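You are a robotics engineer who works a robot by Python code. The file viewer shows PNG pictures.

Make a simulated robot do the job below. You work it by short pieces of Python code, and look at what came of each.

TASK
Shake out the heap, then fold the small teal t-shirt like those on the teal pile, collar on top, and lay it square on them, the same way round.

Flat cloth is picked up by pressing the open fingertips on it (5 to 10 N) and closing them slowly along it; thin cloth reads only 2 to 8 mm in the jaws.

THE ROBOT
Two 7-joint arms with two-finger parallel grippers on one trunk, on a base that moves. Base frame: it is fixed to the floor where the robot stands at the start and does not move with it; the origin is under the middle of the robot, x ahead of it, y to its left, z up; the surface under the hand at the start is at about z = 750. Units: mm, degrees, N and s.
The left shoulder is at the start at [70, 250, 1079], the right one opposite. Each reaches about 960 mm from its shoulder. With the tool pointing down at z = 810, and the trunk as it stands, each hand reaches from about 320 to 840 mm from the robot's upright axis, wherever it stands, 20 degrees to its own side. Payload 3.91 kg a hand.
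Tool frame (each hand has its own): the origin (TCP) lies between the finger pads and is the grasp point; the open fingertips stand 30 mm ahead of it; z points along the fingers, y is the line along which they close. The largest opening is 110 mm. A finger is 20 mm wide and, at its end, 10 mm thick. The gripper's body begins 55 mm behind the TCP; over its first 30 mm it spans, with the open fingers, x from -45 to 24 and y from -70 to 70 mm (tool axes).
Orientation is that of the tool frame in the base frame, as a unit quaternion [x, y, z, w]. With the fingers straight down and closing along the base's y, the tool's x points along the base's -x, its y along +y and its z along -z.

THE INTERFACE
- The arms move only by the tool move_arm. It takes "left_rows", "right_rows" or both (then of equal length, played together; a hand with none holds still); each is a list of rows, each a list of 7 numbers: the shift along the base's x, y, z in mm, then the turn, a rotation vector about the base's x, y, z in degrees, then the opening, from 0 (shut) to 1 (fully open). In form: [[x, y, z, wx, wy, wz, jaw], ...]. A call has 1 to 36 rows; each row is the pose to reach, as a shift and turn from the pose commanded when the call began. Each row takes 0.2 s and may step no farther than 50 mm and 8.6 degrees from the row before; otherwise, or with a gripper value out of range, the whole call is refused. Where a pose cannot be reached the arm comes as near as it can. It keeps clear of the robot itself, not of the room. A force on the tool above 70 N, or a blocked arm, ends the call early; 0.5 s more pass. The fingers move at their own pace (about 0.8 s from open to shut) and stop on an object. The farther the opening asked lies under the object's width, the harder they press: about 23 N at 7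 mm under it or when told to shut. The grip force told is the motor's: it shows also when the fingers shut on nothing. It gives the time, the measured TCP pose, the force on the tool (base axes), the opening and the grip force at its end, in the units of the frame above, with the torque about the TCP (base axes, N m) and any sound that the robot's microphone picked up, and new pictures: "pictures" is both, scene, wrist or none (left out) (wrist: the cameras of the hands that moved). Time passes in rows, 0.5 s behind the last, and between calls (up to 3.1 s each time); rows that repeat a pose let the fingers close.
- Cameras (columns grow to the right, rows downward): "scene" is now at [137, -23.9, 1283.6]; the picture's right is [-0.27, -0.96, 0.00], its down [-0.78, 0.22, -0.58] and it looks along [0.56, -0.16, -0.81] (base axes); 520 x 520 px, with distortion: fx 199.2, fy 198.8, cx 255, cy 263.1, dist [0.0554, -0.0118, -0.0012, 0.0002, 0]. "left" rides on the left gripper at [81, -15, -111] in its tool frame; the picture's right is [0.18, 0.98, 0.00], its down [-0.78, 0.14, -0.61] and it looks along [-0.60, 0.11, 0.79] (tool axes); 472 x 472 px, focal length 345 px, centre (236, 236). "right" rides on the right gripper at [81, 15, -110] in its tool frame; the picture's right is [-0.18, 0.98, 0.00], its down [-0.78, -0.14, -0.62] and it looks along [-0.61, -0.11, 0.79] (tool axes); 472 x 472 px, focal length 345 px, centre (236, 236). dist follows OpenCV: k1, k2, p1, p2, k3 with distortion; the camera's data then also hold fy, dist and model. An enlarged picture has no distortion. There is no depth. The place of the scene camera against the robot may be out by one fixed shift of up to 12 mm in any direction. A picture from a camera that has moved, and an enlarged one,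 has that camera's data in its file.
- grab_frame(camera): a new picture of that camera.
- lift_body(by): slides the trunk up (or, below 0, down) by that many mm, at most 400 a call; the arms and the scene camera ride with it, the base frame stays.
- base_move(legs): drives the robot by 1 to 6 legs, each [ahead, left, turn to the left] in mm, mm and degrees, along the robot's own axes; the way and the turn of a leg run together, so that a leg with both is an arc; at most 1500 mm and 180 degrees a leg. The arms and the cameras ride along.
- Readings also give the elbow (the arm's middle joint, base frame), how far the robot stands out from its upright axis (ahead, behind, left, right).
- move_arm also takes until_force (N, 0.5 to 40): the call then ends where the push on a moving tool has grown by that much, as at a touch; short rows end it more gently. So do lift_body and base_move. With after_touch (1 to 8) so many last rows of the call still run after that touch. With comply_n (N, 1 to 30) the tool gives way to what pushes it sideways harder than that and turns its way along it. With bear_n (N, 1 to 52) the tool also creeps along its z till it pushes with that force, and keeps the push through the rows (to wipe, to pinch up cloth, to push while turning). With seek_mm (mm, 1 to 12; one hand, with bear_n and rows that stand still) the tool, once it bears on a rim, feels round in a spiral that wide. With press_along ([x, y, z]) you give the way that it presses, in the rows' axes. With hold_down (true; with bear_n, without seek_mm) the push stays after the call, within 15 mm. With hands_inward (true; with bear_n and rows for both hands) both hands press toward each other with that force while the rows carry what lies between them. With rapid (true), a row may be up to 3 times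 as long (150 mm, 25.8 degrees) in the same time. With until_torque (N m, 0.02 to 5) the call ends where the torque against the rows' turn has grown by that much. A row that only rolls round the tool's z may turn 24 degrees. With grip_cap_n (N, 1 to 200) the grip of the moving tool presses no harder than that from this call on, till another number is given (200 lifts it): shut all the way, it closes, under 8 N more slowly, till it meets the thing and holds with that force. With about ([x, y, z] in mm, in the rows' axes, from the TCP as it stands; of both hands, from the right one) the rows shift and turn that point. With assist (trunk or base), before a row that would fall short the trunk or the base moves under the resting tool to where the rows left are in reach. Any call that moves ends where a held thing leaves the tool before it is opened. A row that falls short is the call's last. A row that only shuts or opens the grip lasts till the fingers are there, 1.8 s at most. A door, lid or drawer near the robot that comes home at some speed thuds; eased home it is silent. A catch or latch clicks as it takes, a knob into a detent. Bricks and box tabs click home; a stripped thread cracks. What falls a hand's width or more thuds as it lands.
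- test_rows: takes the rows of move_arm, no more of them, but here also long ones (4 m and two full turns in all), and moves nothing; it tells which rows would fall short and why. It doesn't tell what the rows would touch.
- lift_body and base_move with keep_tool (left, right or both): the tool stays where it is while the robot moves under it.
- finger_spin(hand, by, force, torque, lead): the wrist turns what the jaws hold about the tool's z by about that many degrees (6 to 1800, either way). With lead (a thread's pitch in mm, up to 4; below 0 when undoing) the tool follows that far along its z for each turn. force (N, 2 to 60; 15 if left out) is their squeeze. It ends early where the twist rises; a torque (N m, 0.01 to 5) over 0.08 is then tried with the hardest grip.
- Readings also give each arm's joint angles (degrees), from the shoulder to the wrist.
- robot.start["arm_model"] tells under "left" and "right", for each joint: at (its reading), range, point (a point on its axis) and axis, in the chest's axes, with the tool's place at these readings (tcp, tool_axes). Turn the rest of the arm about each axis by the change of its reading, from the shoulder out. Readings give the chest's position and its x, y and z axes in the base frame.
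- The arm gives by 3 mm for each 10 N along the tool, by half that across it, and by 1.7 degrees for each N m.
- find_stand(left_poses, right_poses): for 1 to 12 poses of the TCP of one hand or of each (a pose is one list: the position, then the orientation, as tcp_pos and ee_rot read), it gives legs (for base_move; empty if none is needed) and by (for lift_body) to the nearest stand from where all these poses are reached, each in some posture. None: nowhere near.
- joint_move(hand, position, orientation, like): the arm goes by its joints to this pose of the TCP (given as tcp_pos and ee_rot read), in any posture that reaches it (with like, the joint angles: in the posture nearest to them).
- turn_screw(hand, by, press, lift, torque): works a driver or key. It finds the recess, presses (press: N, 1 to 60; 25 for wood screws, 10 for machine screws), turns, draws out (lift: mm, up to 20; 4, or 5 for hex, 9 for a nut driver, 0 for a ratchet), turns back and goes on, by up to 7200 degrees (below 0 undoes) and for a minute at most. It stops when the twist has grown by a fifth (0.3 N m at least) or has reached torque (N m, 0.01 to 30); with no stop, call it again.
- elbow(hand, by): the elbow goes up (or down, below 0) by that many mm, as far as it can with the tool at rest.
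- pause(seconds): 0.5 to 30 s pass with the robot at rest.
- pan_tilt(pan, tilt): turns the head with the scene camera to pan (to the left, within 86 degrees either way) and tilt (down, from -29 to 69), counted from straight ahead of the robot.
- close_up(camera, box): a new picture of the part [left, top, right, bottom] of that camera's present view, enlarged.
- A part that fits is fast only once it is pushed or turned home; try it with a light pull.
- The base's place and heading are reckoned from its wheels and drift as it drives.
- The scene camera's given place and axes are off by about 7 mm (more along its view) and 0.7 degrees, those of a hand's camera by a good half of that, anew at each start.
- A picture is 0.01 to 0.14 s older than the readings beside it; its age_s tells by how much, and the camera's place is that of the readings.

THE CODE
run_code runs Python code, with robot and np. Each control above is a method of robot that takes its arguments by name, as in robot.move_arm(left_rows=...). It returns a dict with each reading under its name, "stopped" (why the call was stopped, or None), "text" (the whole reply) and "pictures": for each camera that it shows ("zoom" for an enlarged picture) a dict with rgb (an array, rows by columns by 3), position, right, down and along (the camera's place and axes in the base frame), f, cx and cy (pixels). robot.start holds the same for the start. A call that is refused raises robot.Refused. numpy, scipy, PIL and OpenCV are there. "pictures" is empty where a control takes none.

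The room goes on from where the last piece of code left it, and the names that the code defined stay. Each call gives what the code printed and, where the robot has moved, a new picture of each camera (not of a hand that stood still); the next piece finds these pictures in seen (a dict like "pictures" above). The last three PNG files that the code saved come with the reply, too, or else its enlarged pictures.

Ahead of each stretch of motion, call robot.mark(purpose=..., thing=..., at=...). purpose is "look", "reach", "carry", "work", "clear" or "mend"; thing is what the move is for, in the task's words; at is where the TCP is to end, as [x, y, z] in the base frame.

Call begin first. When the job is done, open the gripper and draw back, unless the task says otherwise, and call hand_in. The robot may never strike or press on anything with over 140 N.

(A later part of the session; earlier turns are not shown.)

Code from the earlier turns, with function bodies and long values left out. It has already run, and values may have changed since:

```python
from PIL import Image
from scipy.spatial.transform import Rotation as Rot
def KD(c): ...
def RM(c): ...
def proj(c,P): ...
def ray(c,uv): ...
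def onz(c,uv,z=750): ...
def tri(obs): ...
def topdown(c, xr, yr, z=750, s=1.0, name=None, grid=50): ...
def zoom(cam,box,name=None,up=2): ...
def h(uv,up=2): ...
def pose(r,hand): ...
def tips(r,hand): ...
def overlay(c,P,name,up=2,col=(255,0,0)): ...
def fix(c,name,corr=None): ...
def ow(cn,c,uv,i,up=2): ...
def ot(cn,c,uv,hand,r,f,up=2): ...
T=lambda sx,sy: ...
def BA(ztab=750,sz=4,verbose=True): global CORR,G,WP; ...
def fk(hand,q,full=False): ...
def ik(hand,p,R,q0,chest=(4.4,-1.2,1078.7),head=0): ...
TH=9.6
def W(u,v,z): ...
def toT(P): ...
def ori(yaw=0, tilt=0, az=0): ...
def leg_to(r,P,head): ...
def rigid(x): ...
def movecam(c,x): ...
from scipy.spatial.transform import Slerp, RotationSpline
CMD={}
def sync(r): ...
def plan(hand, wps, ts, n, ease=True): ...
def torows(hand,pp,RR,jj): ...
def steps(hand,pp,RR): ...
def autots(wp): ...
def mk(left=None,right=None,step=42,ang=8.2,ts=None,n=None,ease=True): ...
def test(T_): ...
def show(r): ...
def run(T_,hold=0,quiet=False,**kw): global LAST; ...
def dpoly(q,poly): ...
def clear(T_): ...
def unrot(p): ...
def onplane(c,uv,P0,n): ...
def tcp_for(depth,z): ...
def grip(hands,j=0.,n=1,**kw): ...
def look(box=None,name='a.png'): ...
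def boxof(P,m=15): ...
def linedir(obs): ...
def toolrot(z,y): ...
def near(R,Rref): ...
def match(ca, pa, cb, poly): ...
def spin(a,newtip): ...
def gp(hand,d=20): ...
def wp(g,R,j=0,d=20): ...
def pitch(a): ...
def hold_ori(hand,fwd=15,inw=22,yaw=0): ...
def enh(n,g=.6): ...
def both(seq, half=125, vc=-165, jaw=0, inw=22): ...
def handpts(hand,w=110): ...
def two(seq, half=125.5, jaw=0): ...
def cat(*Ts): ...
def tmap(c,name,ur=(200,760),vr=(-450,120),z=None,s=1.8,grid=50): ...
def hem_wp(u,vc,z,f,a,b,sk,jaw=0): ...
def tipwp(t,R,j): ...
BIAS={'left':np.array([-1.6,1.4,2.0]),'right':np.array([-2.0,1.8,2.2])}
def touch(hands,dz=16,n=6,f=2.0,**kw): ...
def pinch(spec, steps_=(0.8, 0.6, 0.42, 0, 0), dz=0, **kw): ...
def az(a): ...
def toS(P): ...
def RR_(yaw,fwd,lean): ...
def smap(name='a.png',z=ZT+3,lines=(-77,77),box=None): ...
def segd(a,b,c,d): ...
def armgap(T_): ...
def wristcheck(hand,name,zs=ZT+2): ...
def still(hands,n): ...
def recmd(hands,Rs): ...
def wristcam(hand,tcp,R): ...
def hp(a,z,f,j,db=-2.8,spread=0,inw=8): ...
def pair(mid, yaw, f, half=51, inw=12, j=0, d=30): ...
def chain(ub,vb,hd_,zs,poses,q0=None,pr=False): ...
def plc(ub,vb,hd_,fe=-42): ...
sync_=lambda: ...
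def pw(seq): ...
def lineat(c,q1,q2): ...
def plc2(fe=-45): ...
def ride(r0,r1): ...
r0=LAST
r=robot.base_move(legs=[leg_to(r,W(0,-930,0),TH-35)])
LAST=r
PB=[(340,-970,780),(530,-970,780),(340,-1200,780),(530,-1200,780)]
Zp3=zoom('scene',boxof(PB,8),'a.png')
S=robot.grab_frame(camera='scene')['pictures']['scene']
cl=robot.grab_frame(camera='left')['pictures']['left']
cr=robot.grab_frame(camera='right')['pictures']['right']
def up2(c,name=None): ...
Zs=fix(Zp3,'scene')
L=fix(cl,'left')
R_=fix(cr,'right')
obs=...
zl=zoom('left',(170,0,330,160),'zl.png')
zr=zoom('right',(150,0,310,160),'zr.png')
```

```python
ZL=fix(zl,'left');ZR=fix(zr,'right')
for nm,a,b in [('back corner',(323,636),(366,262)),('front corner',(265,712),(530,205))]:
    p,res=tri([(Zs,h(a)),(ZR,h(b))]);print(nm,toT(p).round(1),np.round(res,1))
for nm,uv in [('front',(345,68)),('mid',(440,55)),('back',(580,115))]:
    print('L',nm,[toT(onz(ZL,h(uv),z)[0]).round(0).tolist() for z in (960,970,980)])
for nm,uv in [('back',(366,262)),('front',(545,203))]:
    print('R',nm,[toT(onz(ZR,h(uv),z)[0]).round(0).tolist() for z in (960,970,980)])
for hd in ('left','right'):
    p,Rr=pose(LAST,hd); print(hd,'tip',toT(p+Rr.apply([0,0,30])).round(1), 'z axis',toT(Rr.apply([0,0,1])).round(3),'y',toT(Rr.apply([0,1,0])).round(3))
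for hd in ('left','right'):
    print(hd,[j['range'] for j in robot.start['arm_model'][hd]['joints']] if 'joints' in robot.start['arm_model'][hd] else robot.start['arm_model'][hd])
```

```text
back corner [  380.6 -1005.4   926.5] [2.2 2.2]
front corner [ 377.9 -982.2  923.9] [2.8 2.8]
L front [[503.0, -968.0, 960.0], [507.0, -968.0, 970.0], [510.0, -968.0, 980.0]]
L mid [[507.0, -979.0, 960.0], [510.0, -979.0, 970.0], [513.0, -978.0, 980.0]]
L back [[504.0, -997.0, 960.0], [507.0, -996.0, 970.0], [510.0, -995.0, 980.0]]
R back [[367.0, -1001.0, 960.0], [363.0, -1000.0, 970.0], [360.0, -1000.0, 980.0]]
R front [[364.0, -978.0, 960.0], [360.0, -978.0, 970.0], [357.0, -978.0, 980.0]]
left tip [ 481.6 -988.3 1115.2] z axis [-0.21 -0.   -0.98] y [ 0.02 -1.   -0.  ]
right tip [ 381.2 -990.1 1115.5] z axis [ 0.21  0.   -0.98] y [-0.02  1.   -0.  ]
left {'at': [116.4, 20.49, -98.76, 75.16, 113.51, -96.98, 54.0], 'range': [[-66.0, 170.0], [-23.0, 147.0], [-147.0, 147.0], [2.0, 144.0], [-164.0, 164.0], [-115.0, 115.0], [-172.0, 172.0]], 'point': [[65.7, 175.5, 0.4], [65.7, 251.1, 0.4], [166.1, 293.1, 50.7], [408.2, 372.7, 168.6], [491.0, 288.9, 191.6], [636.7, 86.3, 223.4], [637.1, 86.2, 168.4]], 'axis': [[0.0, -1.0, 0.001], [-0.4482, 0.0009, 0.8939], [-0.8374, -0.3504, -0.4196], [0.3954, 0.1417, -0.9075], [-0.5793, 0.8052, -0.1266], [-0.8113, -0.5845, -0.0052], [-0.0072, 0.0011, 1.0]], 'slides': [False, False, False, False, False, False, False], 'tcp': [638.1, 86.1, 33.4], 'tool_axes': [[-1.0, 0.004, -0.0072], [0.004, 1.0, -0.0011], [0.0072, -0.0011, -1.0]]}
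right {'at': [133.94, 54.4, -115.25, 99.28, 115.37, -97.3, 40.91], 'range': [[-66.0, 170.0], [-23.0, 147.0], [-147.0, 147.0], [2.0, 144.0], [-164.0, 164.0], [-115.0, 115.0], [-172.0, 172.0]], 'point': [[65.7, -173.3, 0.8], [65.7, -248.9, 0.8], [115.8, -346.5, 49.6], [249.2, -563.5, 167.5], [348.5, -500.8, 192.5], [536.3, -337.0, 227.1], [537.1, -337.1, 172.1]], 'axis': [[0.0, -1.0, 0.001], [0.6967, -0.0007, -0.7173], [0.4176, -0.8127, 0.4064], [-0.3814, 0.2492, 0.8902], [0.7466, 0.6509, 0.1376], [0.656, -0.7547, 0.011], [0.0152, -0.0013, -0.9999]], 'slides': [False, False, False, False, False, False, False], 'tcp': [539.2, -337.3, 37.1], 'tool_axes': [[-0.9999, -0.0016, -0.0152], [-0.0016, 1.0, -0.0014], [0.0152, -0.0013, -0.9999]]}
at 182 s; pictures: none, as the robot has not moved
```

```python
Sf=fix(S,'scene')
print('wall base',[toT(onz(Sf,h(uv),0)[0]).round(0).tolist() for uv in [(562,596),(728,716)]],'table end',[toT(onz(Sf,h(uv),752)[0]).round(0).tolist() for uv in [(612,526),(499,459)]])
def elb(T_):
    q={hd:np.array(LAST[hd+'_joint angles']) for hd in CMD};hdg=LAST['robot x, y, heading'][2];ch=np.array(LAST['chest position'])
    Rc=Rot.from_euler('z',hdg,degrees=True)
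    n=len(next(iter(T_.values()))[0])
    for hd in T_:
        for i in range(n):
            q[hd],e=ik(hd,T_[hd][0][i],T_[hd][1][i],q[hd],chest=ch,head=hdg)
        P,M,pts=fk(hd,q[hd],True)
        print(hd,q[hd].round(0),round(e,1),'elbow',toT(Rc.apply(pts[3])+ch).round(0),'wrist',toT(Rc.apply(pts[5])+ch).round(0))
for fe in (-45,-55,-62):
    T_=mk(**pw([([436,-1025,952],-88,-25,50,12,0),([440,-1085,895],-88,(-25+fe)/2,50,12,0),([445,-1128,811],-87.6,fe,50,12,0)]))
    print(fe);test(T_);elb(T_);armgap(T_)
```

```text
wall base [[442.0, -1752.0, 0.0], [-269.0, -1747.0, 0.0]] table end [[295.0, -1631.0, 752.0], [666.0, -1632.0, 752.0]]
-45
12 rows: every row is in reach
left [  62.   -3. -109.   35.   92. -103.  -95.] 0.0 elbow [ 467. -977. 1161.] wrist [  548. -1278.   961.]
right [ 47.  26. -89.  83. 101. -45.   3.] 0.0 elbow [   51. -1438.  1106.] wrist [  356. -1287.   961.]
arm axes gap [113, 112, 112, 112, 112, 112]
-55
12 rows: left hand would fall short: row 12 (row 12: the arm is stretched; short by 4.0 mm and 1.0 degrees; the last pose is in reach with the trunk moved by -150.0 mm; with assist the robot looks for a place from which the rows are in reach)
left [  56.  -17. -114.    6.   89. -111. -108.] 6.4 elbow [  382. -1032.  1139.] wrist [  545. -1297.   938.]
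right [ 41.  25. -81.  76. 112. -51.  -9.] 0.0 elbow [   35. -1419.  1079.] wrist [  357. -1311.   932.]
arm axes gap [113, 112, 112, 112, 112, 112]
-62
11 rows: left hand would fall short: row 11 (row 11: joint 6 at its end (1 is at the shoulder); short by 22.0 mm and 4.0 degrees; the last pose is in reach with the trunk moved by -200.0 mm; with assist the robot looks for a place from which the rows are in reach)
left [  56.  -18. -144.    6.  117. -112. -107.] 23.4 elbow [  377. -1032.  1136.] wrist [  536. -1297.   932.]
right [ 38.  23. -76.  71. 118. -57. -16.] 0.0 elbow [   30. -1404.  1063.] wrist [  358. -1324.   910.]
arm axes gap [113, 113, 112, 112, 112, 107]
at 182 s; pictures: scene
```

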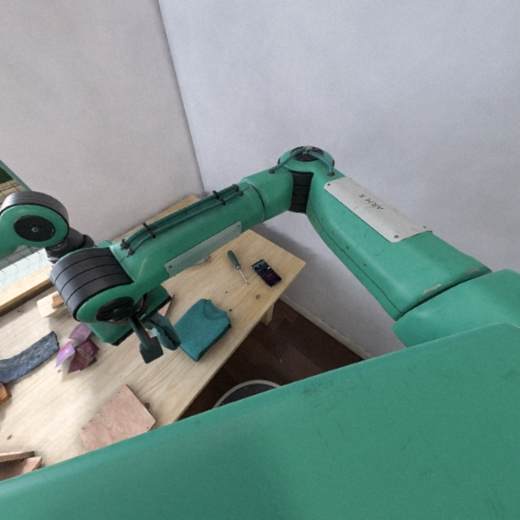

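```python
def sim(seq,dz,nsub=4):
    hdg=LAST['robot x, y, heading'][2];ch=np.array(LAST['chest position'])+[0,0,dz];Rc=Rot.from_euler('z',hdg,degrees=True)
    Wp=pw(seq);q={hd:np.array(LAST[hd+'_joint angles']) for hd in CMD}
    prev={hd:(CMD[hd][0]+[0,0,dz],CMD[hd][1]) for hd in CMD}
    for k in range(len(seq)):
        Lk={};s=''
        for hd in CMD:
            p1,R1=W(*Wp[hd][k][0]),Wp[hd][k][1];sl=Slerp([0,1],Rot.concatenate([prev[hd][1],R1]))
            for t in np.linspace(0,1,nsub+1)[1:]:
                q[hd],e=ik(hd,prev[hd][0]*(1-t)+p1*t,sl(t),q[hd],chest=ch,head=hdg)
            prev[hd]=(p1,R1);P,M,pts=fk(hd,q[hd],True);Lk[hd]=[(pts[3],pts[5]),(pts[5],P)]
            s+=f"{hd[0]} {q[hd].round(0)} e{e:.0f} elb{toT(Rc.apply(pts[3])+ch).round(0)} "
        print(s,'gap',round(min(segd(*a,*b) for a in Lk['left'] for b in Lk['right'])))
for dz in (-100,-150):
  for fe in (-48,-55):
    print(dz,fe)
    sim([([436,-1025,952],-88,-25,50,12,0),([440,-1085,895],-88,(-25+fe)/2,50,12,0),([445,-1128,811],-87.6,fe,50,12,0),([447,-1195,840],-87.6,fe+5,50,12,.4),([447,-1195,920],-87.6,-20,55,12,.4)],dz)
```

```text
-100 -48
l [  83.   36.  -98.  104.  100. -100.  -72.] e0 elb[ 603. -757. 1214.] r [ 71.  17. -90. 116.  72. -66.  64.] e0 elb[  164. -1445.  1131.]  gap 112
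l [  79.   20. -102.   83.  101. -106.  -75.] e0 elb[ 580. -861. 1178.] r [ 62.  28. -88. 110.  82. -54.  43.] e0 elb[   85. -1478.  1088.]  gap 112
l [  71.    4. -108.   53.   99. -111.  -85.] e0 elb[ 517. -956. 1119.] r [ 50.  30. -83.  95. 100. -50.  13.] e0 elb[   37. -1464.  1032.]  gap 112
l [  73.   -4. -106.   41.   99. -111.  -90.] e0 elb[  487. -1002.  1135.] r [ 55.  35. -82.  96. 101. -55.  12.] e0 elb[   23. -1491.  1065.]  gap 112
l [ 81.  14. -96.  74.  99. -97. -80.] e0 elb[ 567. -903. 1191.] r [ 69.  34. -87. 111.  79. -66.  40.] e0 elb[   63. -1509.  1138.]  gap 122
-100 -55
l [  83.   36.  -98.  104.  100. -100.  -72.] e0 elb[ 603. -757. 1214.] r [ 71.  17. -90. 116.  72. -66.  64.] e0 elb[  164. -1445.  1131.]  gap 112
l [  79.   19. -103.   80.  102. -108.  -75.] e0 elb[ 576. -872. 1176.] r [ 60.  29. -87. 109.  86. -53.  39.] e0 elb[   76. -1478.  1080.]  gap 112
l [  73.   -3. -122.   43.  110. -112.  -89.] e0 elb[ 492. -995. 1132.] r [ 46.  30. -79.  91. 107. -53.   5.] e0 elb[   25. -1454.  1013.]  gap 112
l [  75.  -14. -130.   28.  119. -112.  -98.] e0 elb[  446. -1046.  1148.] r [ 51.  35. -77.  92. 108. -58.   5.] e0 elb[   14. -1482.  1047.]  gap 112
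l [  94.   10. -119.   74.  118.  -83.  -85.] e0 elb[ 559. -930. 1276.] r [ 68.  34. -85. 111.  78. -68.  40.] e0 elb[   61. -1507.  1130.]  gap 122
-150 -48
l [  87.   37.  -96.  105.  105. -104.  -70.] e0 elb[ 605. -753. 1189.] r [ 74.  16. -85. 118.  77. -70.  66.] e0 elb[  171. -1447.  1102.]  gap 112
l [  83.   22. -101.   86.  105. -109.  -73.] e0 elb[ 587. -855. 1156.] r [ 64.  28. -83. 113.  84. -59.  46.] e0 elb[   89. -1482.  1051.]  gap 112
l [  77.    6. -110.   60.  105. -112.  -81.] e0 elb[ 535. -949. 1108.] r [ 52.  32. -80. 100.  98. -54.  19.] e0 elb[   35. -1474.   995.]  gap 112
l [  79.   -2. -109.   48.  106. -112.  -86.] e0 elb[ 507. -995. 1125.] r [ 57.  37. -78. 100. 100. -59.  17.] e0 elb[   21. -1498.  1028.]  gap 112
l [  87.   15. -100.   76.  105.  -97.  -79.] e0 elb[ 572. -902. 1186.] r [ 72.  34. -82. 113.  83. -71.  42.] e0 elb[   66. -1512.  1104.]  gap 122
-150 -55
l [  87.   37.  -96.  105.  105. -104.  -70.] e0 elb[ 605. -753. 1189.] r [ 74.  16. -85. 118.  77. -70.  66.] e0 elb[  171. -1447.  1102.]  gap 112
l [  83.   20. -102.   83.  106. -111.  -72.] e0 elb[ 583. -866. 1154.] r [ 62.  29. -82. 112.  87. -57.  43.] e0 elb[   80. -1482.  1042.]  gap 112
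l [  80.   -1. -124.   52.  117. -112.  -86.] e0 elb[ 512. -989. 1128.] r [ 48.  32. -76.  97. 106. -55.  12.] e0 elb[   23. -1465.   976.]  gap 112
l [  83.  -10. -130.   39.  124. -112.  -93.] e0 elb[  471. -1038.  1146.] r [ 53.  36. -74.  97. 107. -61.  11.] e0 elb[   12. -1491.  1010.]  gap 112
l [ 100.   10. -119.   76.  122.  -85.  -85.] e0 elb[ 558. -925. 1264.] r [ 71.  34. -81. 113.  82. -72.  41.] e0 elb[   65. -1511.  1097.]  gap 122
at 182 s; pictures: none, as the robot has not moved
```

```python
robot.mark(purpose='carry',thing='small teal t-shirt',at=[float(x) for x in W(436,-1035,975)])
r0=LAST
r1=robot.lift_body(by=-100)
d=np.array(r1['chest position'])-np.array(r0['chest position']);print('chest moved',d,r1['stopped'])
LAST=r1
for hd in CMD:
    CMD[hd]=(CMD[hd][0]+d,CMD[hd][1]);print(hd,(pose(r1,hd)[0]-CMD[hd][0]).round(1))
T_=mk(step=22,ang=5,**pw([([436,-1022,952],-88,-25,50,12,0)]))
test(T_)
r=run(T_,pictures='both')
cl=r['pictures']['left'];cr=r['pictures']['right']
Image.fromarray(np.hstack([np.array(up2(cl)),np.array(up2(cr))])).save('lr.png')
Sf=fix(r['pictures']['scene'],'scene')
Zp4=zoom('scene',boxof([W(330,-950,750),W(560,-950,750),W(330,-1210,750),W(560,-1210,750),W(380,-1020,960)],8),'zp4.png') if False else None
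```

```text
chest moved [ -0.7   0.2 -97.6] None
left [-0.8  1.5  0. ]
right [-0.4  2.6  0.4]
7 rows: every row is in reach
left T [  492.8 -1033.    976.2] err [-0.6  1.5 -0.4] 0.4 F [-0.5, 0.1, 0.0] w 7.2 18.9 q [82.0, 37.0, -97.0, 105.0, 99.0, -101.0, -71.0]
right T [  380.5 -1037.3   976.2] err [-0.6  1.6 -0.2] 0.5 F [0.9, 1.1, 0.2] w 7.0 19.7 q [70.0, 16.0, -90.0, 116.0, 71.0, -67.0, 66.0]
t 186.1 stopped None ["left joints allow a turn about the tool's z of: [100.0, -260.0]", "right joints allow a turn about the tool's z of: [140.0, -240.0]"]
at 187 s; pictures: scene, right, left, lr.png
```

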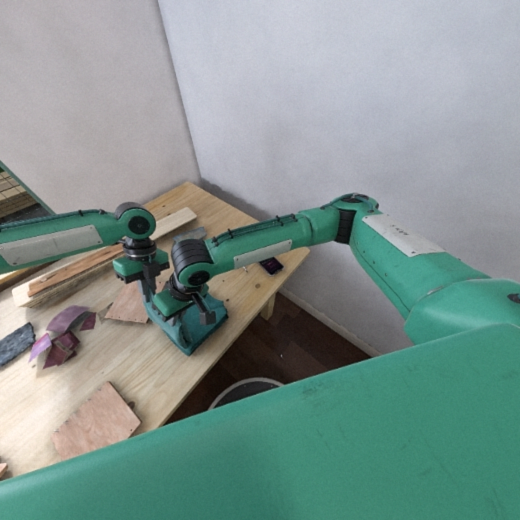

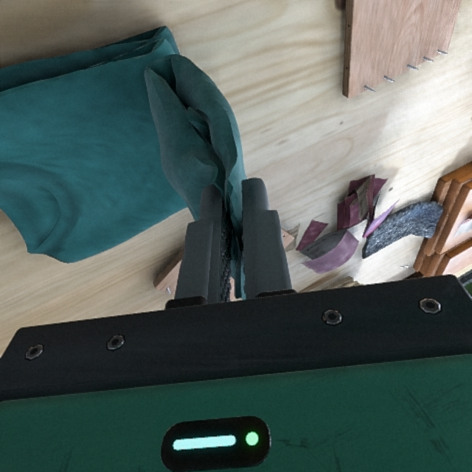

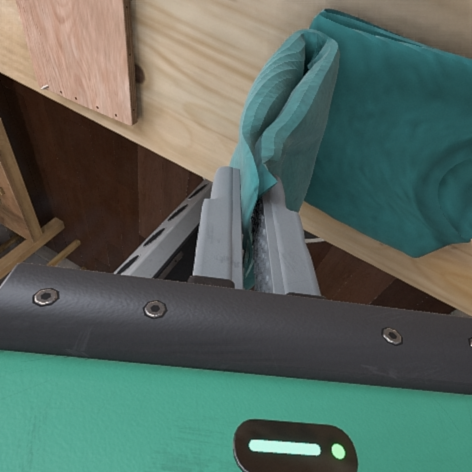

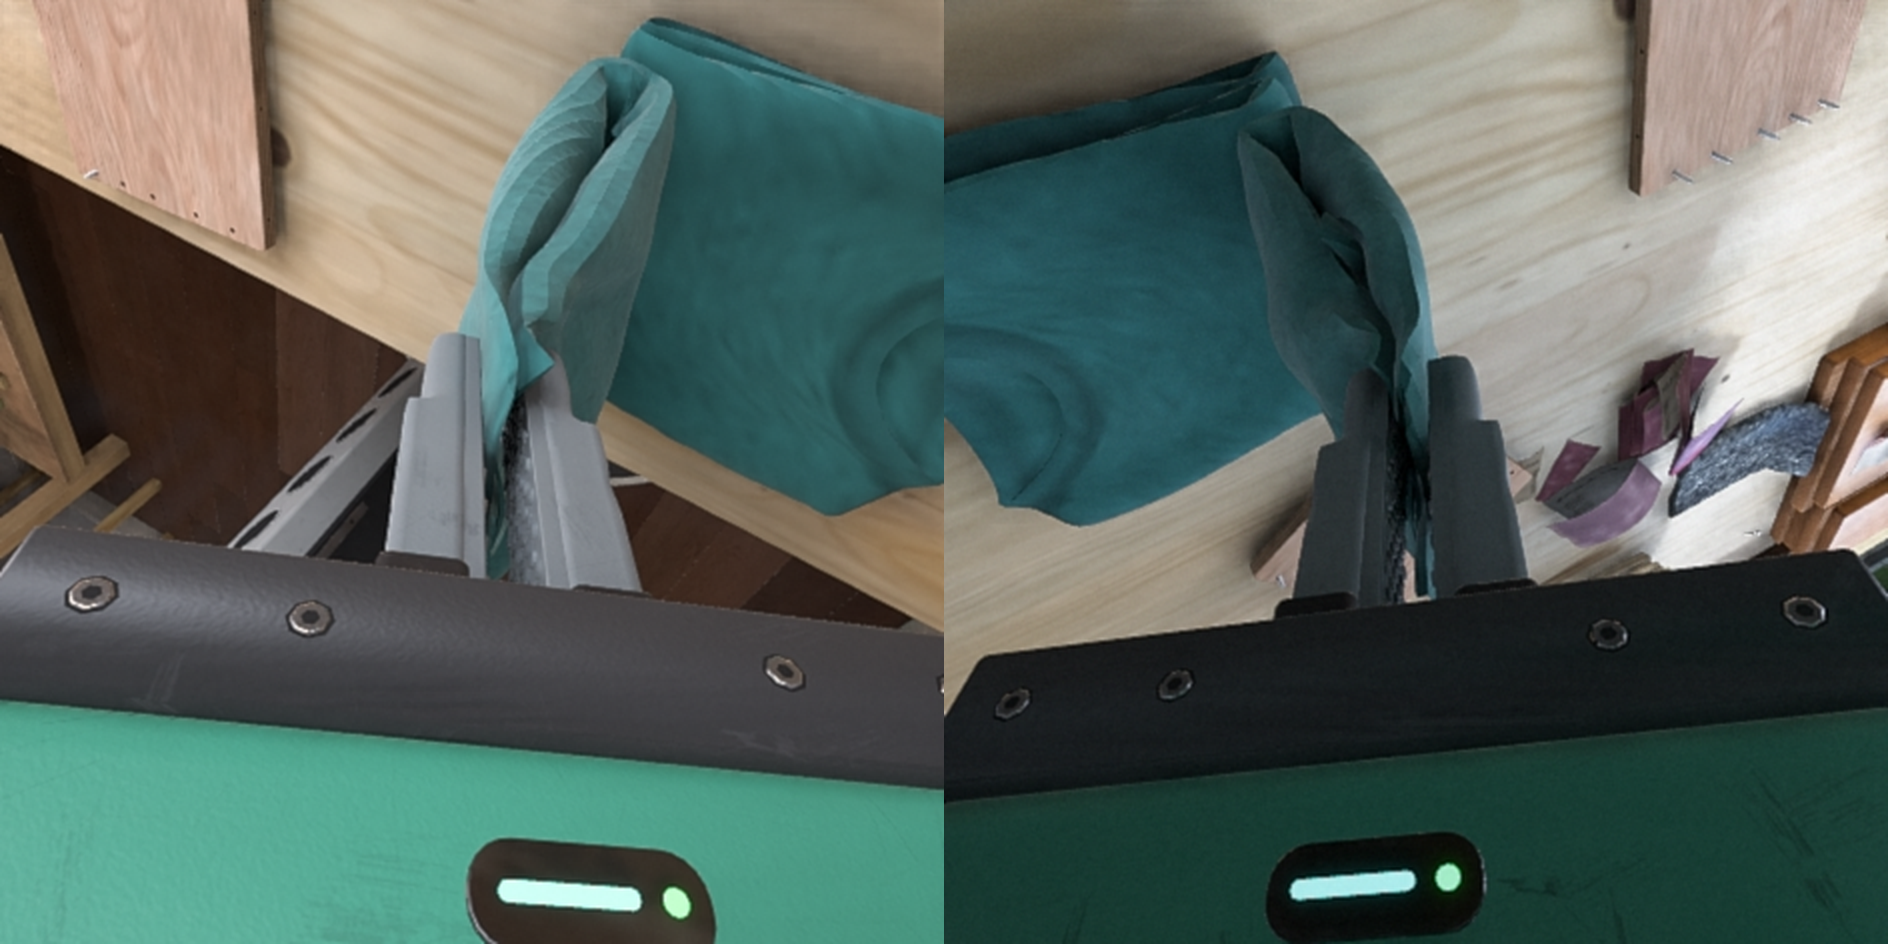

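```python
L1=L;R1_=R_
L=fix(cl,'left');R_=fix(cr,'right')
zl=zoom('left',(260,0,380,120),'zl.png'); zr=zoom('right',(100,10,220,130),'zr.png')
zs=zoom('scene',(130,270,240,380),'zs.png')
for nm,uv in [('back',(672,85)),('front',(600,60))]:
    print('L',nm,[toT(onz(L,h(uv),z)[0]).round(0).tolist() for z in (800,810,820)])
for nm,uv in [('back',(1240-944,133)),('front',(1305-944,108))]:
    print('R',nm,[toT(onz(R_,h(uv),z)[0]).round(0).tolist() for z in (800,810,820)])
p,res=tri([(R_,h((1003-944,505))),(L1,h((841,22))),(R1_,h((217,225)))]);print('collar far',toT(p).round(1),res)
p,res=tri([(L,h((833,515))),(L1,h((706,230))),(R1_,h((138,12)))]);print('near sh',toT(p).round(1),res)
```

```text
L back [[509.0, -1012.0, 800.0], [512.0, -1013.0, 810.0], [516.0, -1015.0, 820.0]]
L front [[508.0, -985.0, 800.0], [511.0, -987.0, 810.0], [514.0, -990.0, 820.0]]
R back [[371.0, -1020.0, 800.0], [367.0, -1021.0, 810.0], [363.0, -1023.0, 820.0]]
R front [[370.0, -994.0, 800.0], [366.0, -996.0, 810.0], [363.0, -999.0, 820.0]]
collar far [  494.1 -1178.8   784.2] [np.float64(0.9206214262546606), np.float64(1.3395579963944637), np.float64(1.7491421416640724)]
near sh [  362.7 -1161.7   789.2] [np.float64(1.008353376374013), np.float64(0.504587106281197), np.float64(1.5114709572634424)]
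at 187 s; pictures: zl.png, zr.png, zs.png
```

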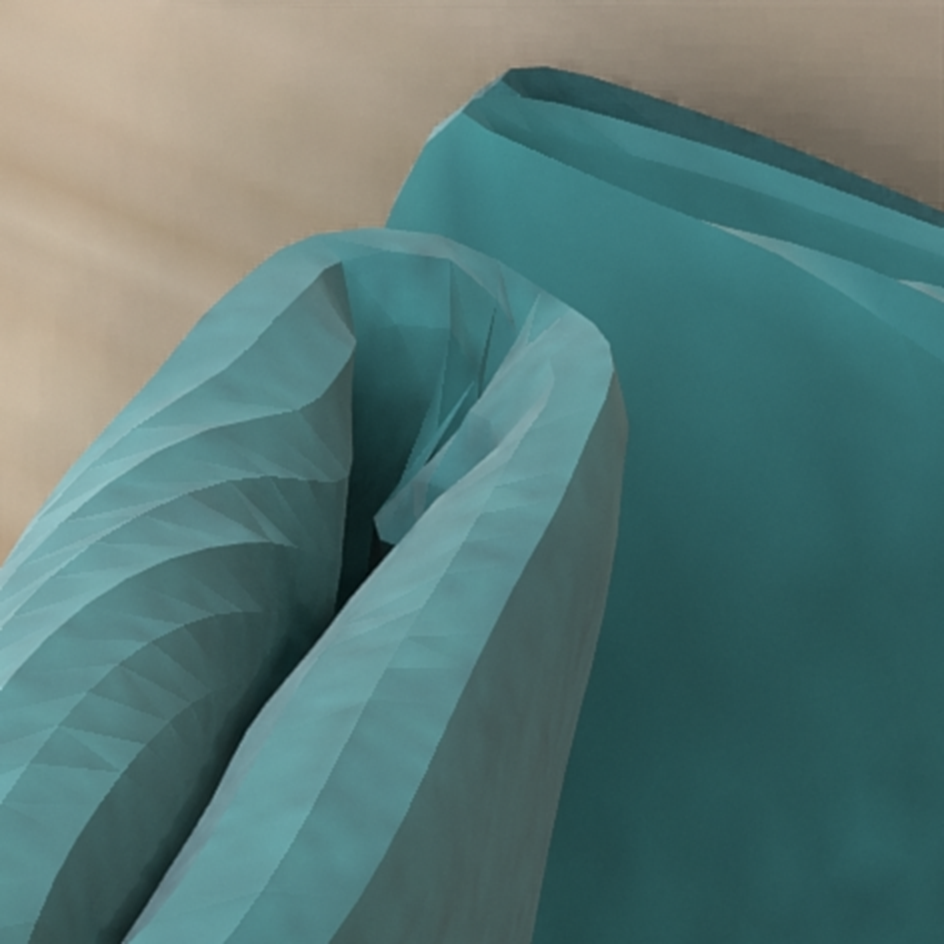

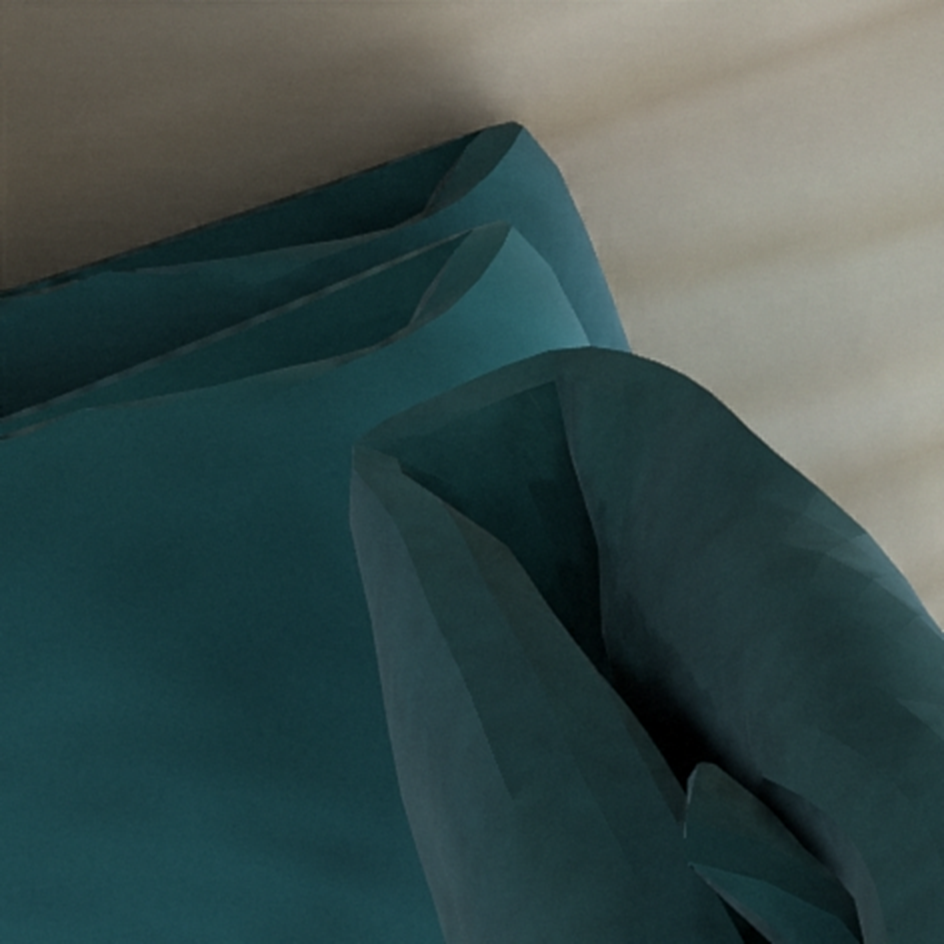

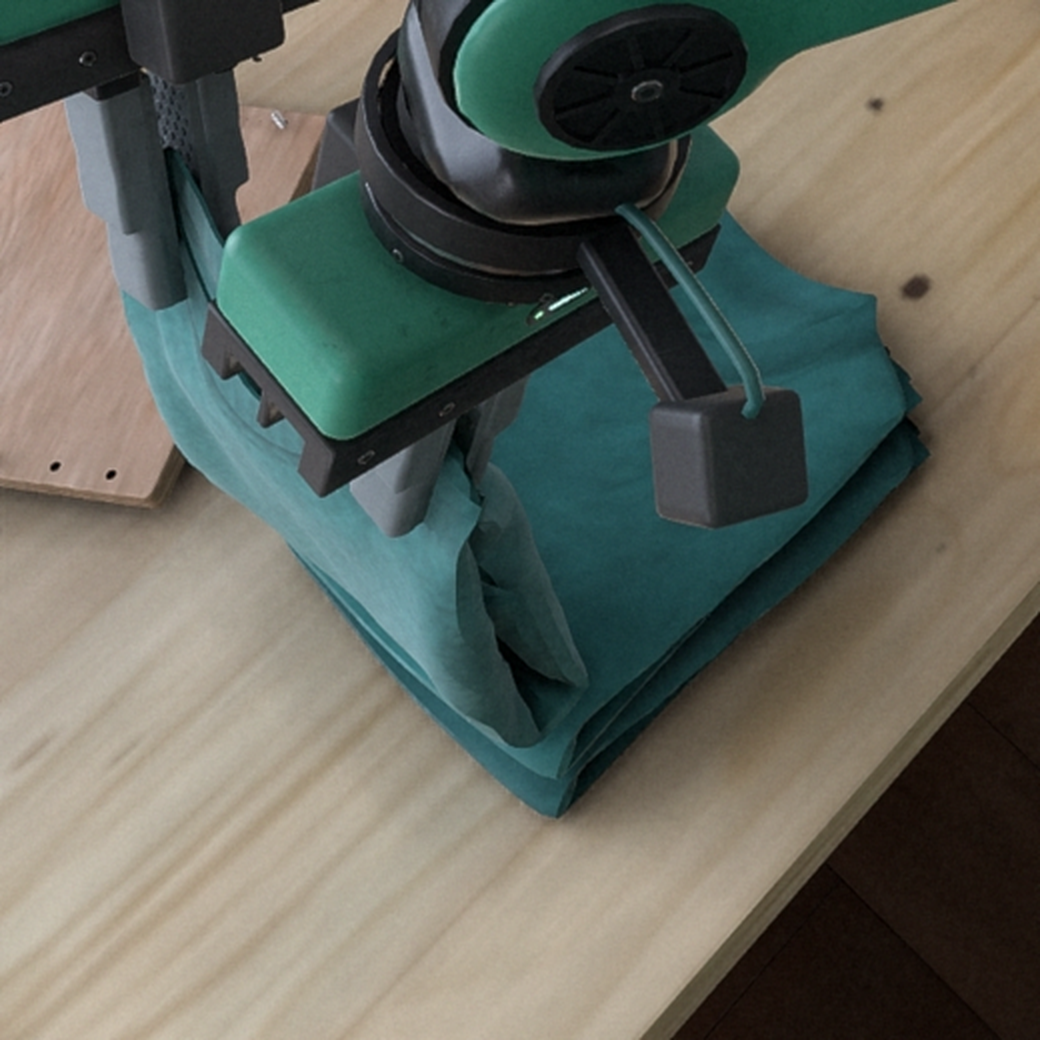

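```python
ZL=fix(zl,'left');ZR=fix(zr,'right');Zs4=fix(zs,'scene')
print('far fold corner',[toT(onz(ZL,h((465,113)),z)[0]).round(0).tolist() for z in (775,785)],'low',toT(onz(ZL,h((510,70)),760)[0]).round(0))
print('near fold corner',[toT(onz(ZR,h((508,225)),z)[0]).round(0).tolist() for z in (770,780)],'low',toT(onz(ZR,h((515,123)),755)[0]).round(0))
v0=-992;z0=790
seq=[([437,v0-7,z0+153],-88,-26,50,12,0),([437,v0-7,z0+141],-88,-28,50,12,0),([439,v0-50,z0+126],-88,-34,50,12,0),([441,v0-94,z0+94],-88,-41,50,12,0),([442.5,v0-124,z0+54],-88,-46,50,12,0),([443,v0-136,z0+18],-88,-48,50,12,0)]
T_=mk(n=22,ts=[.15,.27,.45,.65,.83,1],**pw(seq))
test(T_);armgap(T_)
robot.mark(purpose='carry',thing='small teal t-shirt',at=[float(x) for x in W(443,-1150,828)])
r=run(T_,pictures='both')
cl=r['pictures']['left'];cr=r['pictures']['right']
Image.fromarray(np.hstack([np.array(up2(cl)),np.array(up2(cr))])).save('lr.png')
zs=zoom('scene',(130,270,240,380),'zs.png')
```

```text
far fold corner [[514.0, -990.0, 775.0], [517.0, -992.0, 785.0]] low [ 515. -989.  760.]
near fold corner [[366.0, -995.0, 770.0], [363.0, -997.0, 780.0]] low [ 362. -988.  755.]
22 rows: every row is in reach
arm axes gap [112, 112, 112, 112, 112, 112, 112, 112, 112, 112, 112]
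left T [  499.3 -1150.    826.1] err [-1.1 -0.3  0.5] 0.2 F [-0.6, 0.0, 1.9] w 7.2 19.0 q [73.0, 3.0, -113.0, 54.0, 103.0, -108.0, -84.0]
right T [  387.  -1153.7   825.7] err [-1.2  0.5  0.3] 0.4 F [1.5, 2.3, 3.4] w 7.2 20.0 q [51.0, 31.0, -84.0, 96.0, 99.0, -49.0, 15.0]
t 191.5 stopped None ["left joints allow a turn about the tool's z of: [80.0, -260.0]", "right joints allow a turn about the tool's z of: [190.0, -180.0]"]
at 192 s; pictures: scene, right, left, lr.png, zs.png
```

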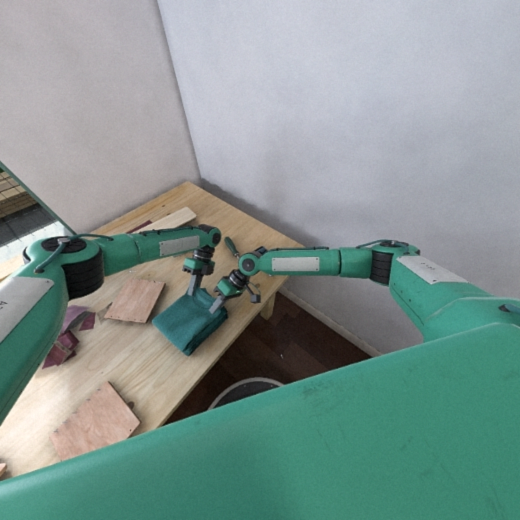

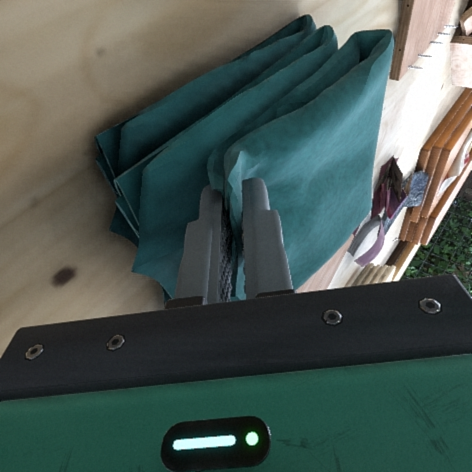

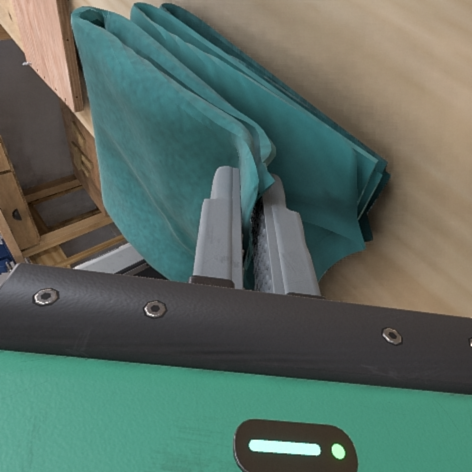

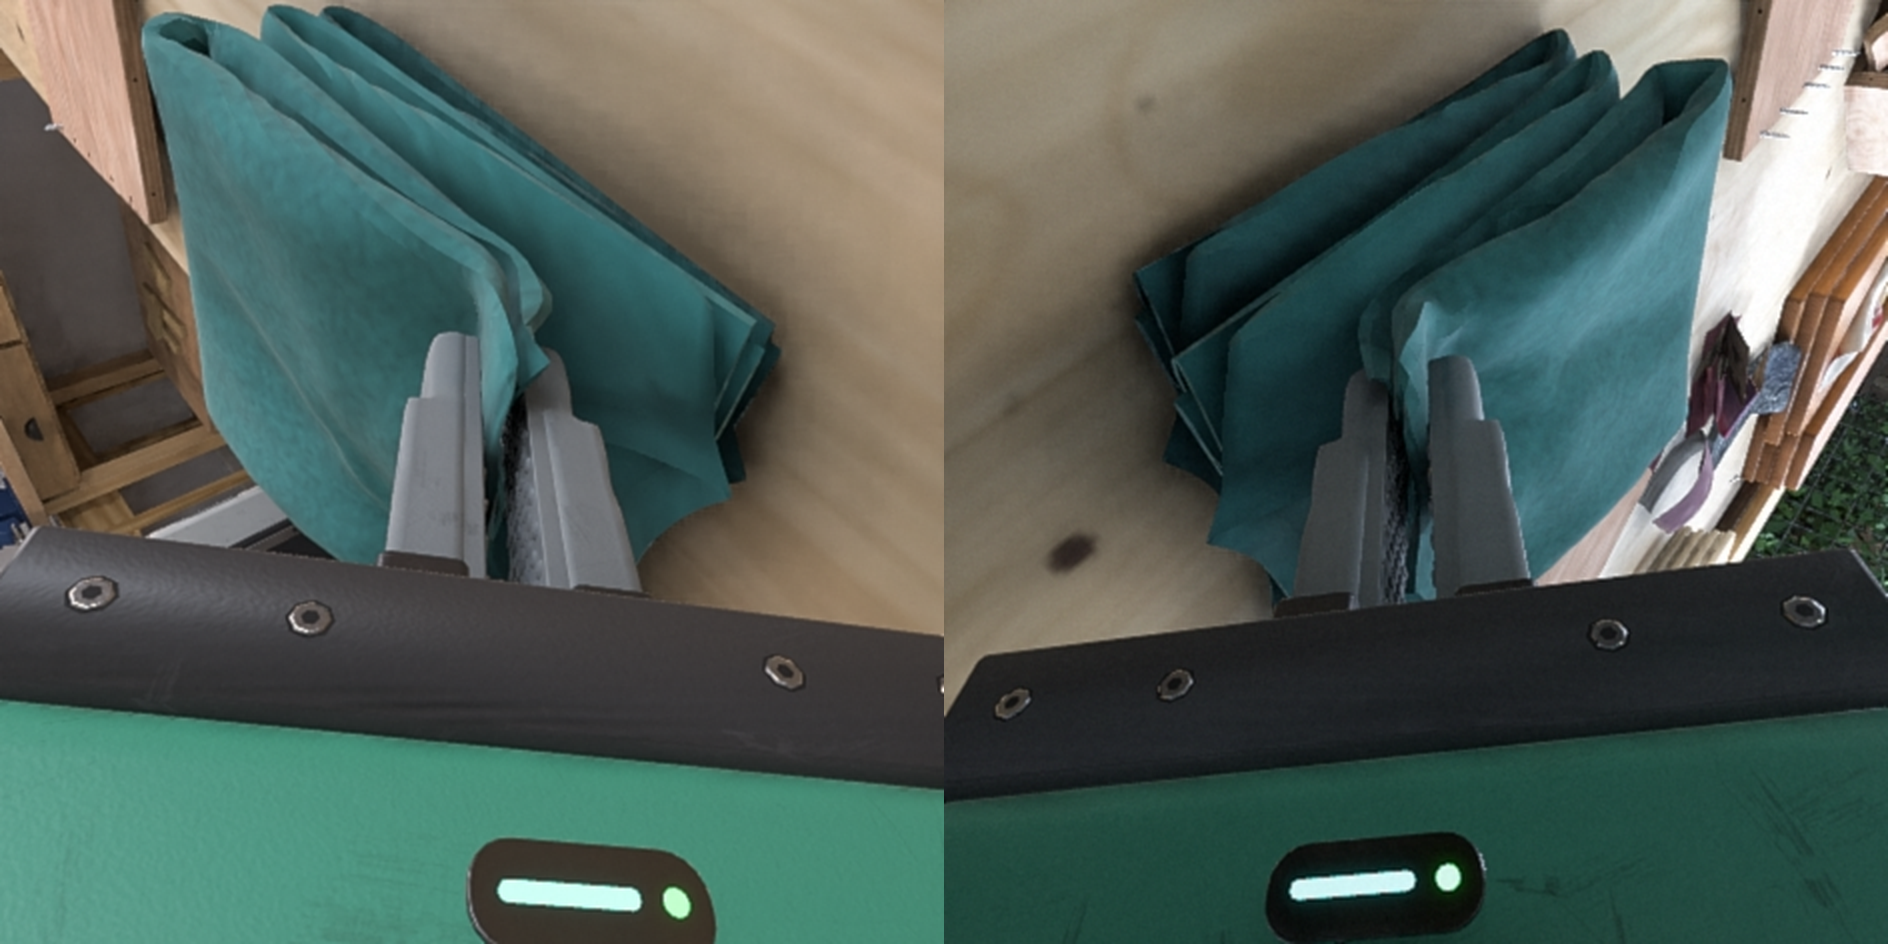

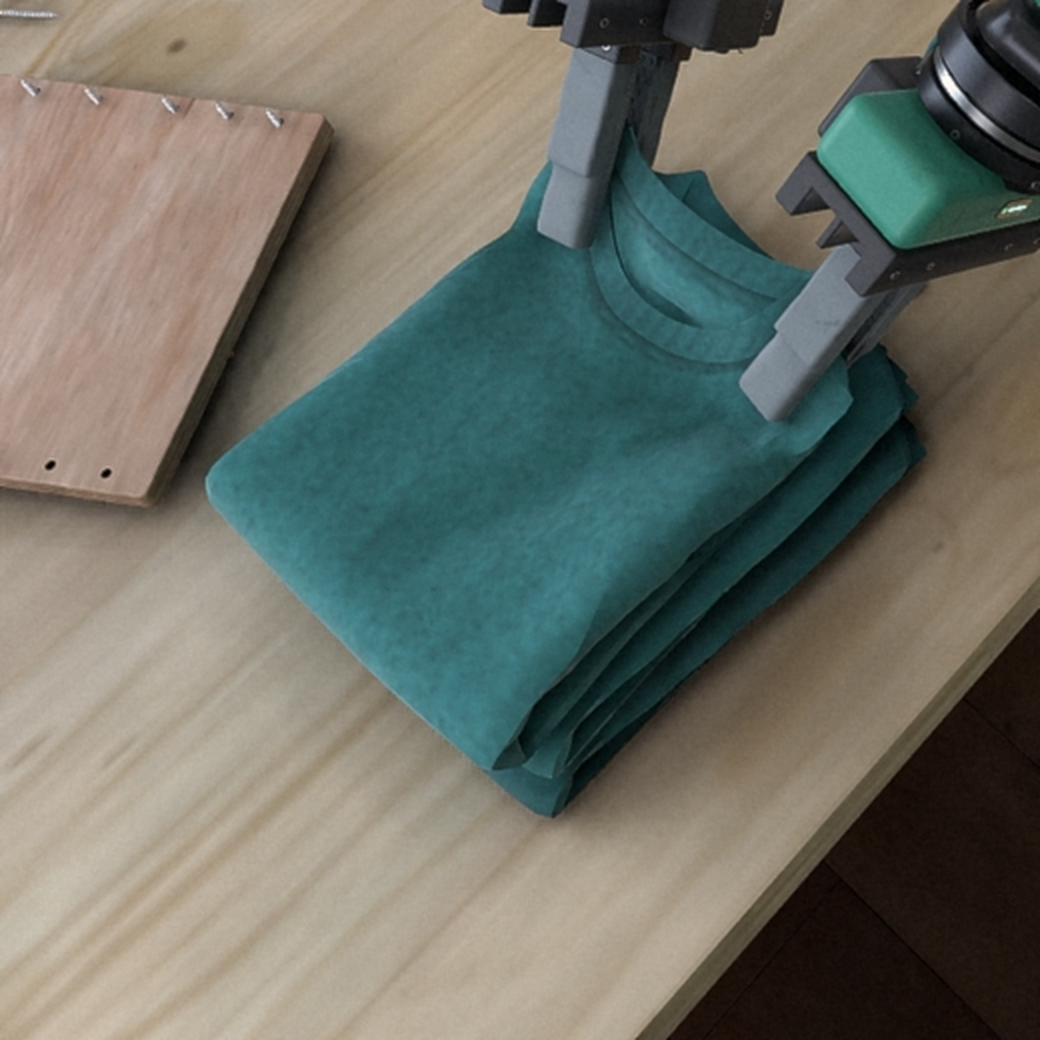

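```python
L2=L;R2_=R_
L=fix(cl,'left');R_=fix(cr,'right');Zs5=fix(zs,'scene')
# scene offset from knots
for nm,uv,P in [('knot',(916,287),(408.3,-1206,753)),('sknot',(876,104),(481.5,-1255.2,753))]:
    print(nm,(toT(onz(Zs4,h(uv),753)[0])-P).round(1))
print('pile near fold corner: scene',toT(onz(Zs5,h((556,778)),772)[0]).round(0),'R',toT(tri([(R_,h((1598-944,52))),(ZR,h((508,225)))])[0]).round(0))
print('pile far fold corner',toT(tri([(L,h((266,12))),(ZL,h((465,113)))])[0]).round(0))
for nm,o in [('near top',[(Zs5,h((497,768))),(R_,h((1724-944,62)))]),('near bottom',[(Zs5,h((522,764))),(R_,h((1655-944,66)))]),('far top',[(Zs5,h((207,487))),(L,h((144,22)))])]:
    p,res=tri(o);print(nm,toT(p).round(0),np.round(res,1))
zl=zoom('left',(50,0,210,160),'zl.png'); zr=zoom('right',(250,0,410,160),'zr.png')
tmap(zs,'tm.png',ur=(320,570),vr=(-1240,-930),z=800,s=3,grid=50)
```

```text
knot [-1.7 -6.3  0. ]
sknot [-1.5 -7.1  0. ]
pile near fold corner: scene [  363. -1003.   772.] R [ 365. -996.  775.]
pile far fold corner [ 516. -992.  785.]
near top [ 364. -995.  815.] [1.1 1.1]
near bottom [  366. -1000.   796.] [0.4 0.4]
far top [ 511. -987.  819.] [1.7 1.7]
at 192 s; pictures: zl.png, zr.png, tm.png
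```

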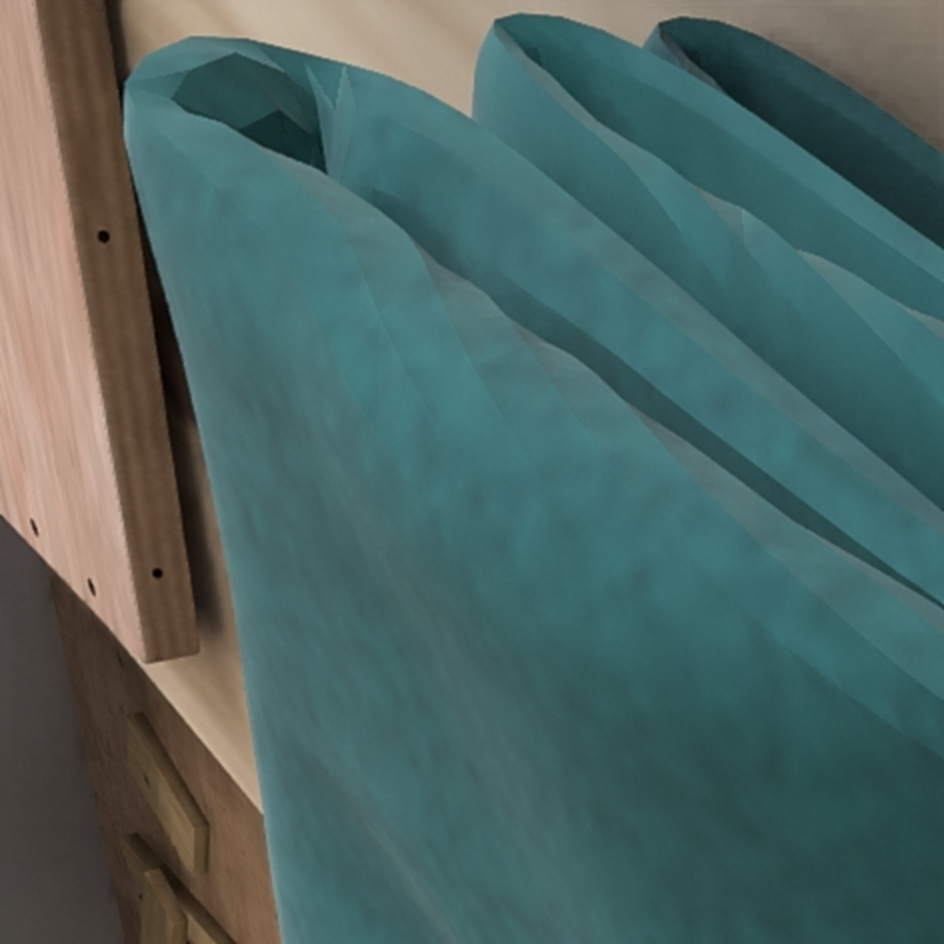

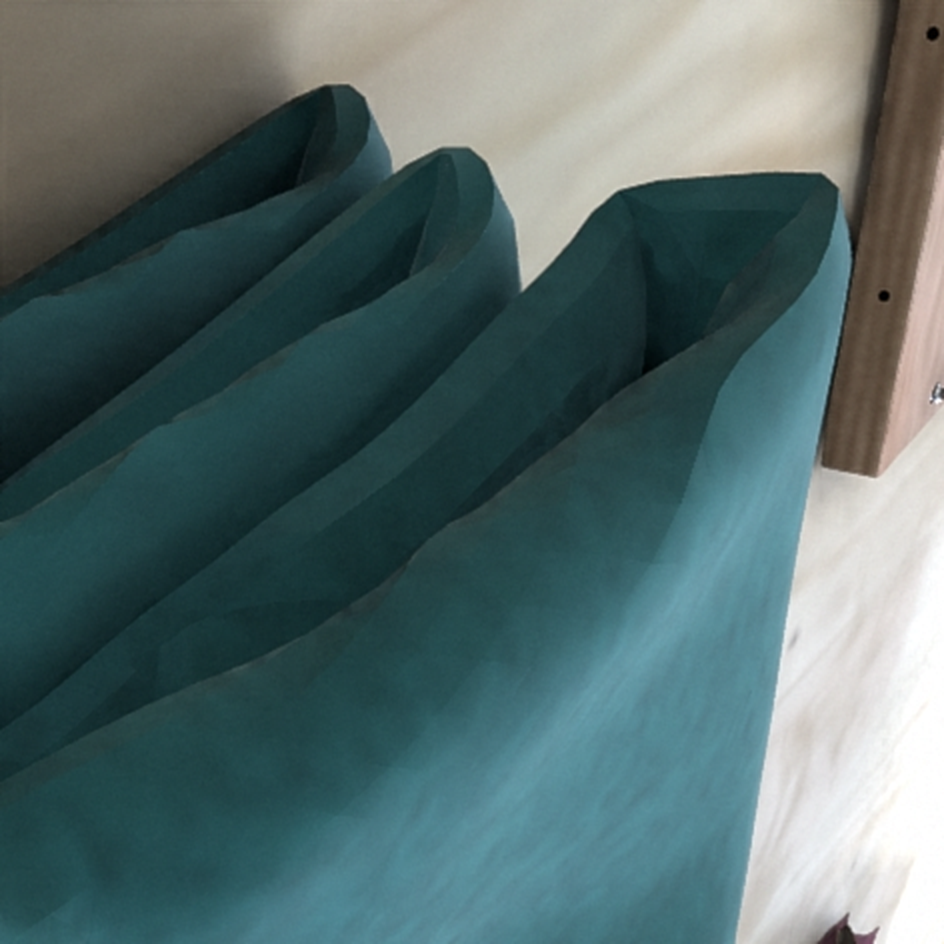

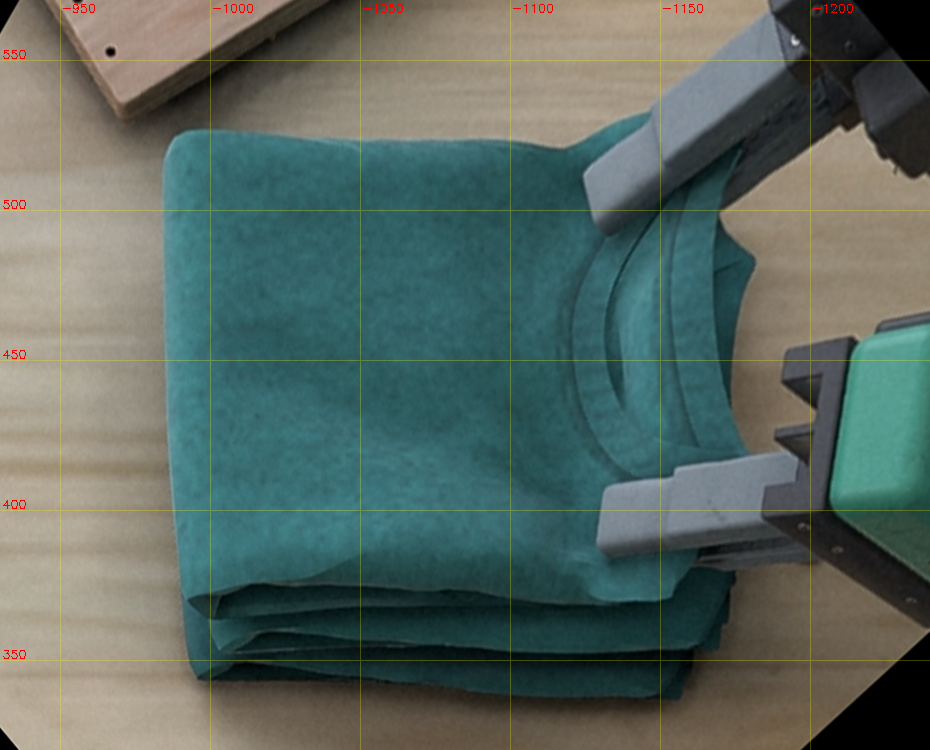

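```python
m0=np.array([443,-1128,808.]);fw=az(-88);nu=-fw*np.cos(np.radians(48))+np.array([0,0,np.sin(np.radians(48))])
A=m0+nu*16+fw*2
seq=[(A,-88,-48,50,12,.37),(A+fw*30+[0,0,5],-88,-48,50,12,.37),(A+fw*64+[0,0,16],-88,-45,50,12,.37),(A+fw*78+[0,0,50],-88,-35,52,12,.37),(A+fw*76+[0,0,100],-88,-20,56,12,.37)]
T_=mk(n=17,ts=[.17,.4,.62,.8,1],**pw(seq))
test(T_);armgap(T_)
robot.mark(purpose='clear',thing='small teal t-shirt',at=[float(x) for x in W(446,-1203,948)])
r=run(T_,pictures='both')
cl=r['pictures']['left'];cr=r['pictures']['right']
Image.fromarray(np.hstack([np.array(up2(cl)),np.array(up2(cr))])).save('lr.png')
zs=zoom('scene',(130,270,240,380),'zs.png')
```

```text
17 rows: every row is in reach
arm axes gap [112, 112, 112, 112, 112, 114, 117, 121, 124]
left T [  507.9 -1204.2   944.7] err [-0.7  0.9 -0.8] 0.4 F [-0.2, 0.2, 0.1] w 40.2 0.0 q [85.0, 14.0, -103.0, 75.0, 104.0, -93.0, -81.0]
right T [  383.8 -1207.8   945. ] err [-0.6  2.2 -0.3] 0.4 F [0.5, 0.8, 0.2] w 40.2 0.0 q [71.0, 34.0, -89.0, 113.0, 78.0, -65.0, 43.0]
t 196.0 stopped None ["left joints allow a turn about the tool's z of: [90.0, -270.0]", "right joints allow a turn about the tool's z of: [130.0, -210.0]"]
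at 196 s; pictures: scene, right, left, lr.png, zs.png
```

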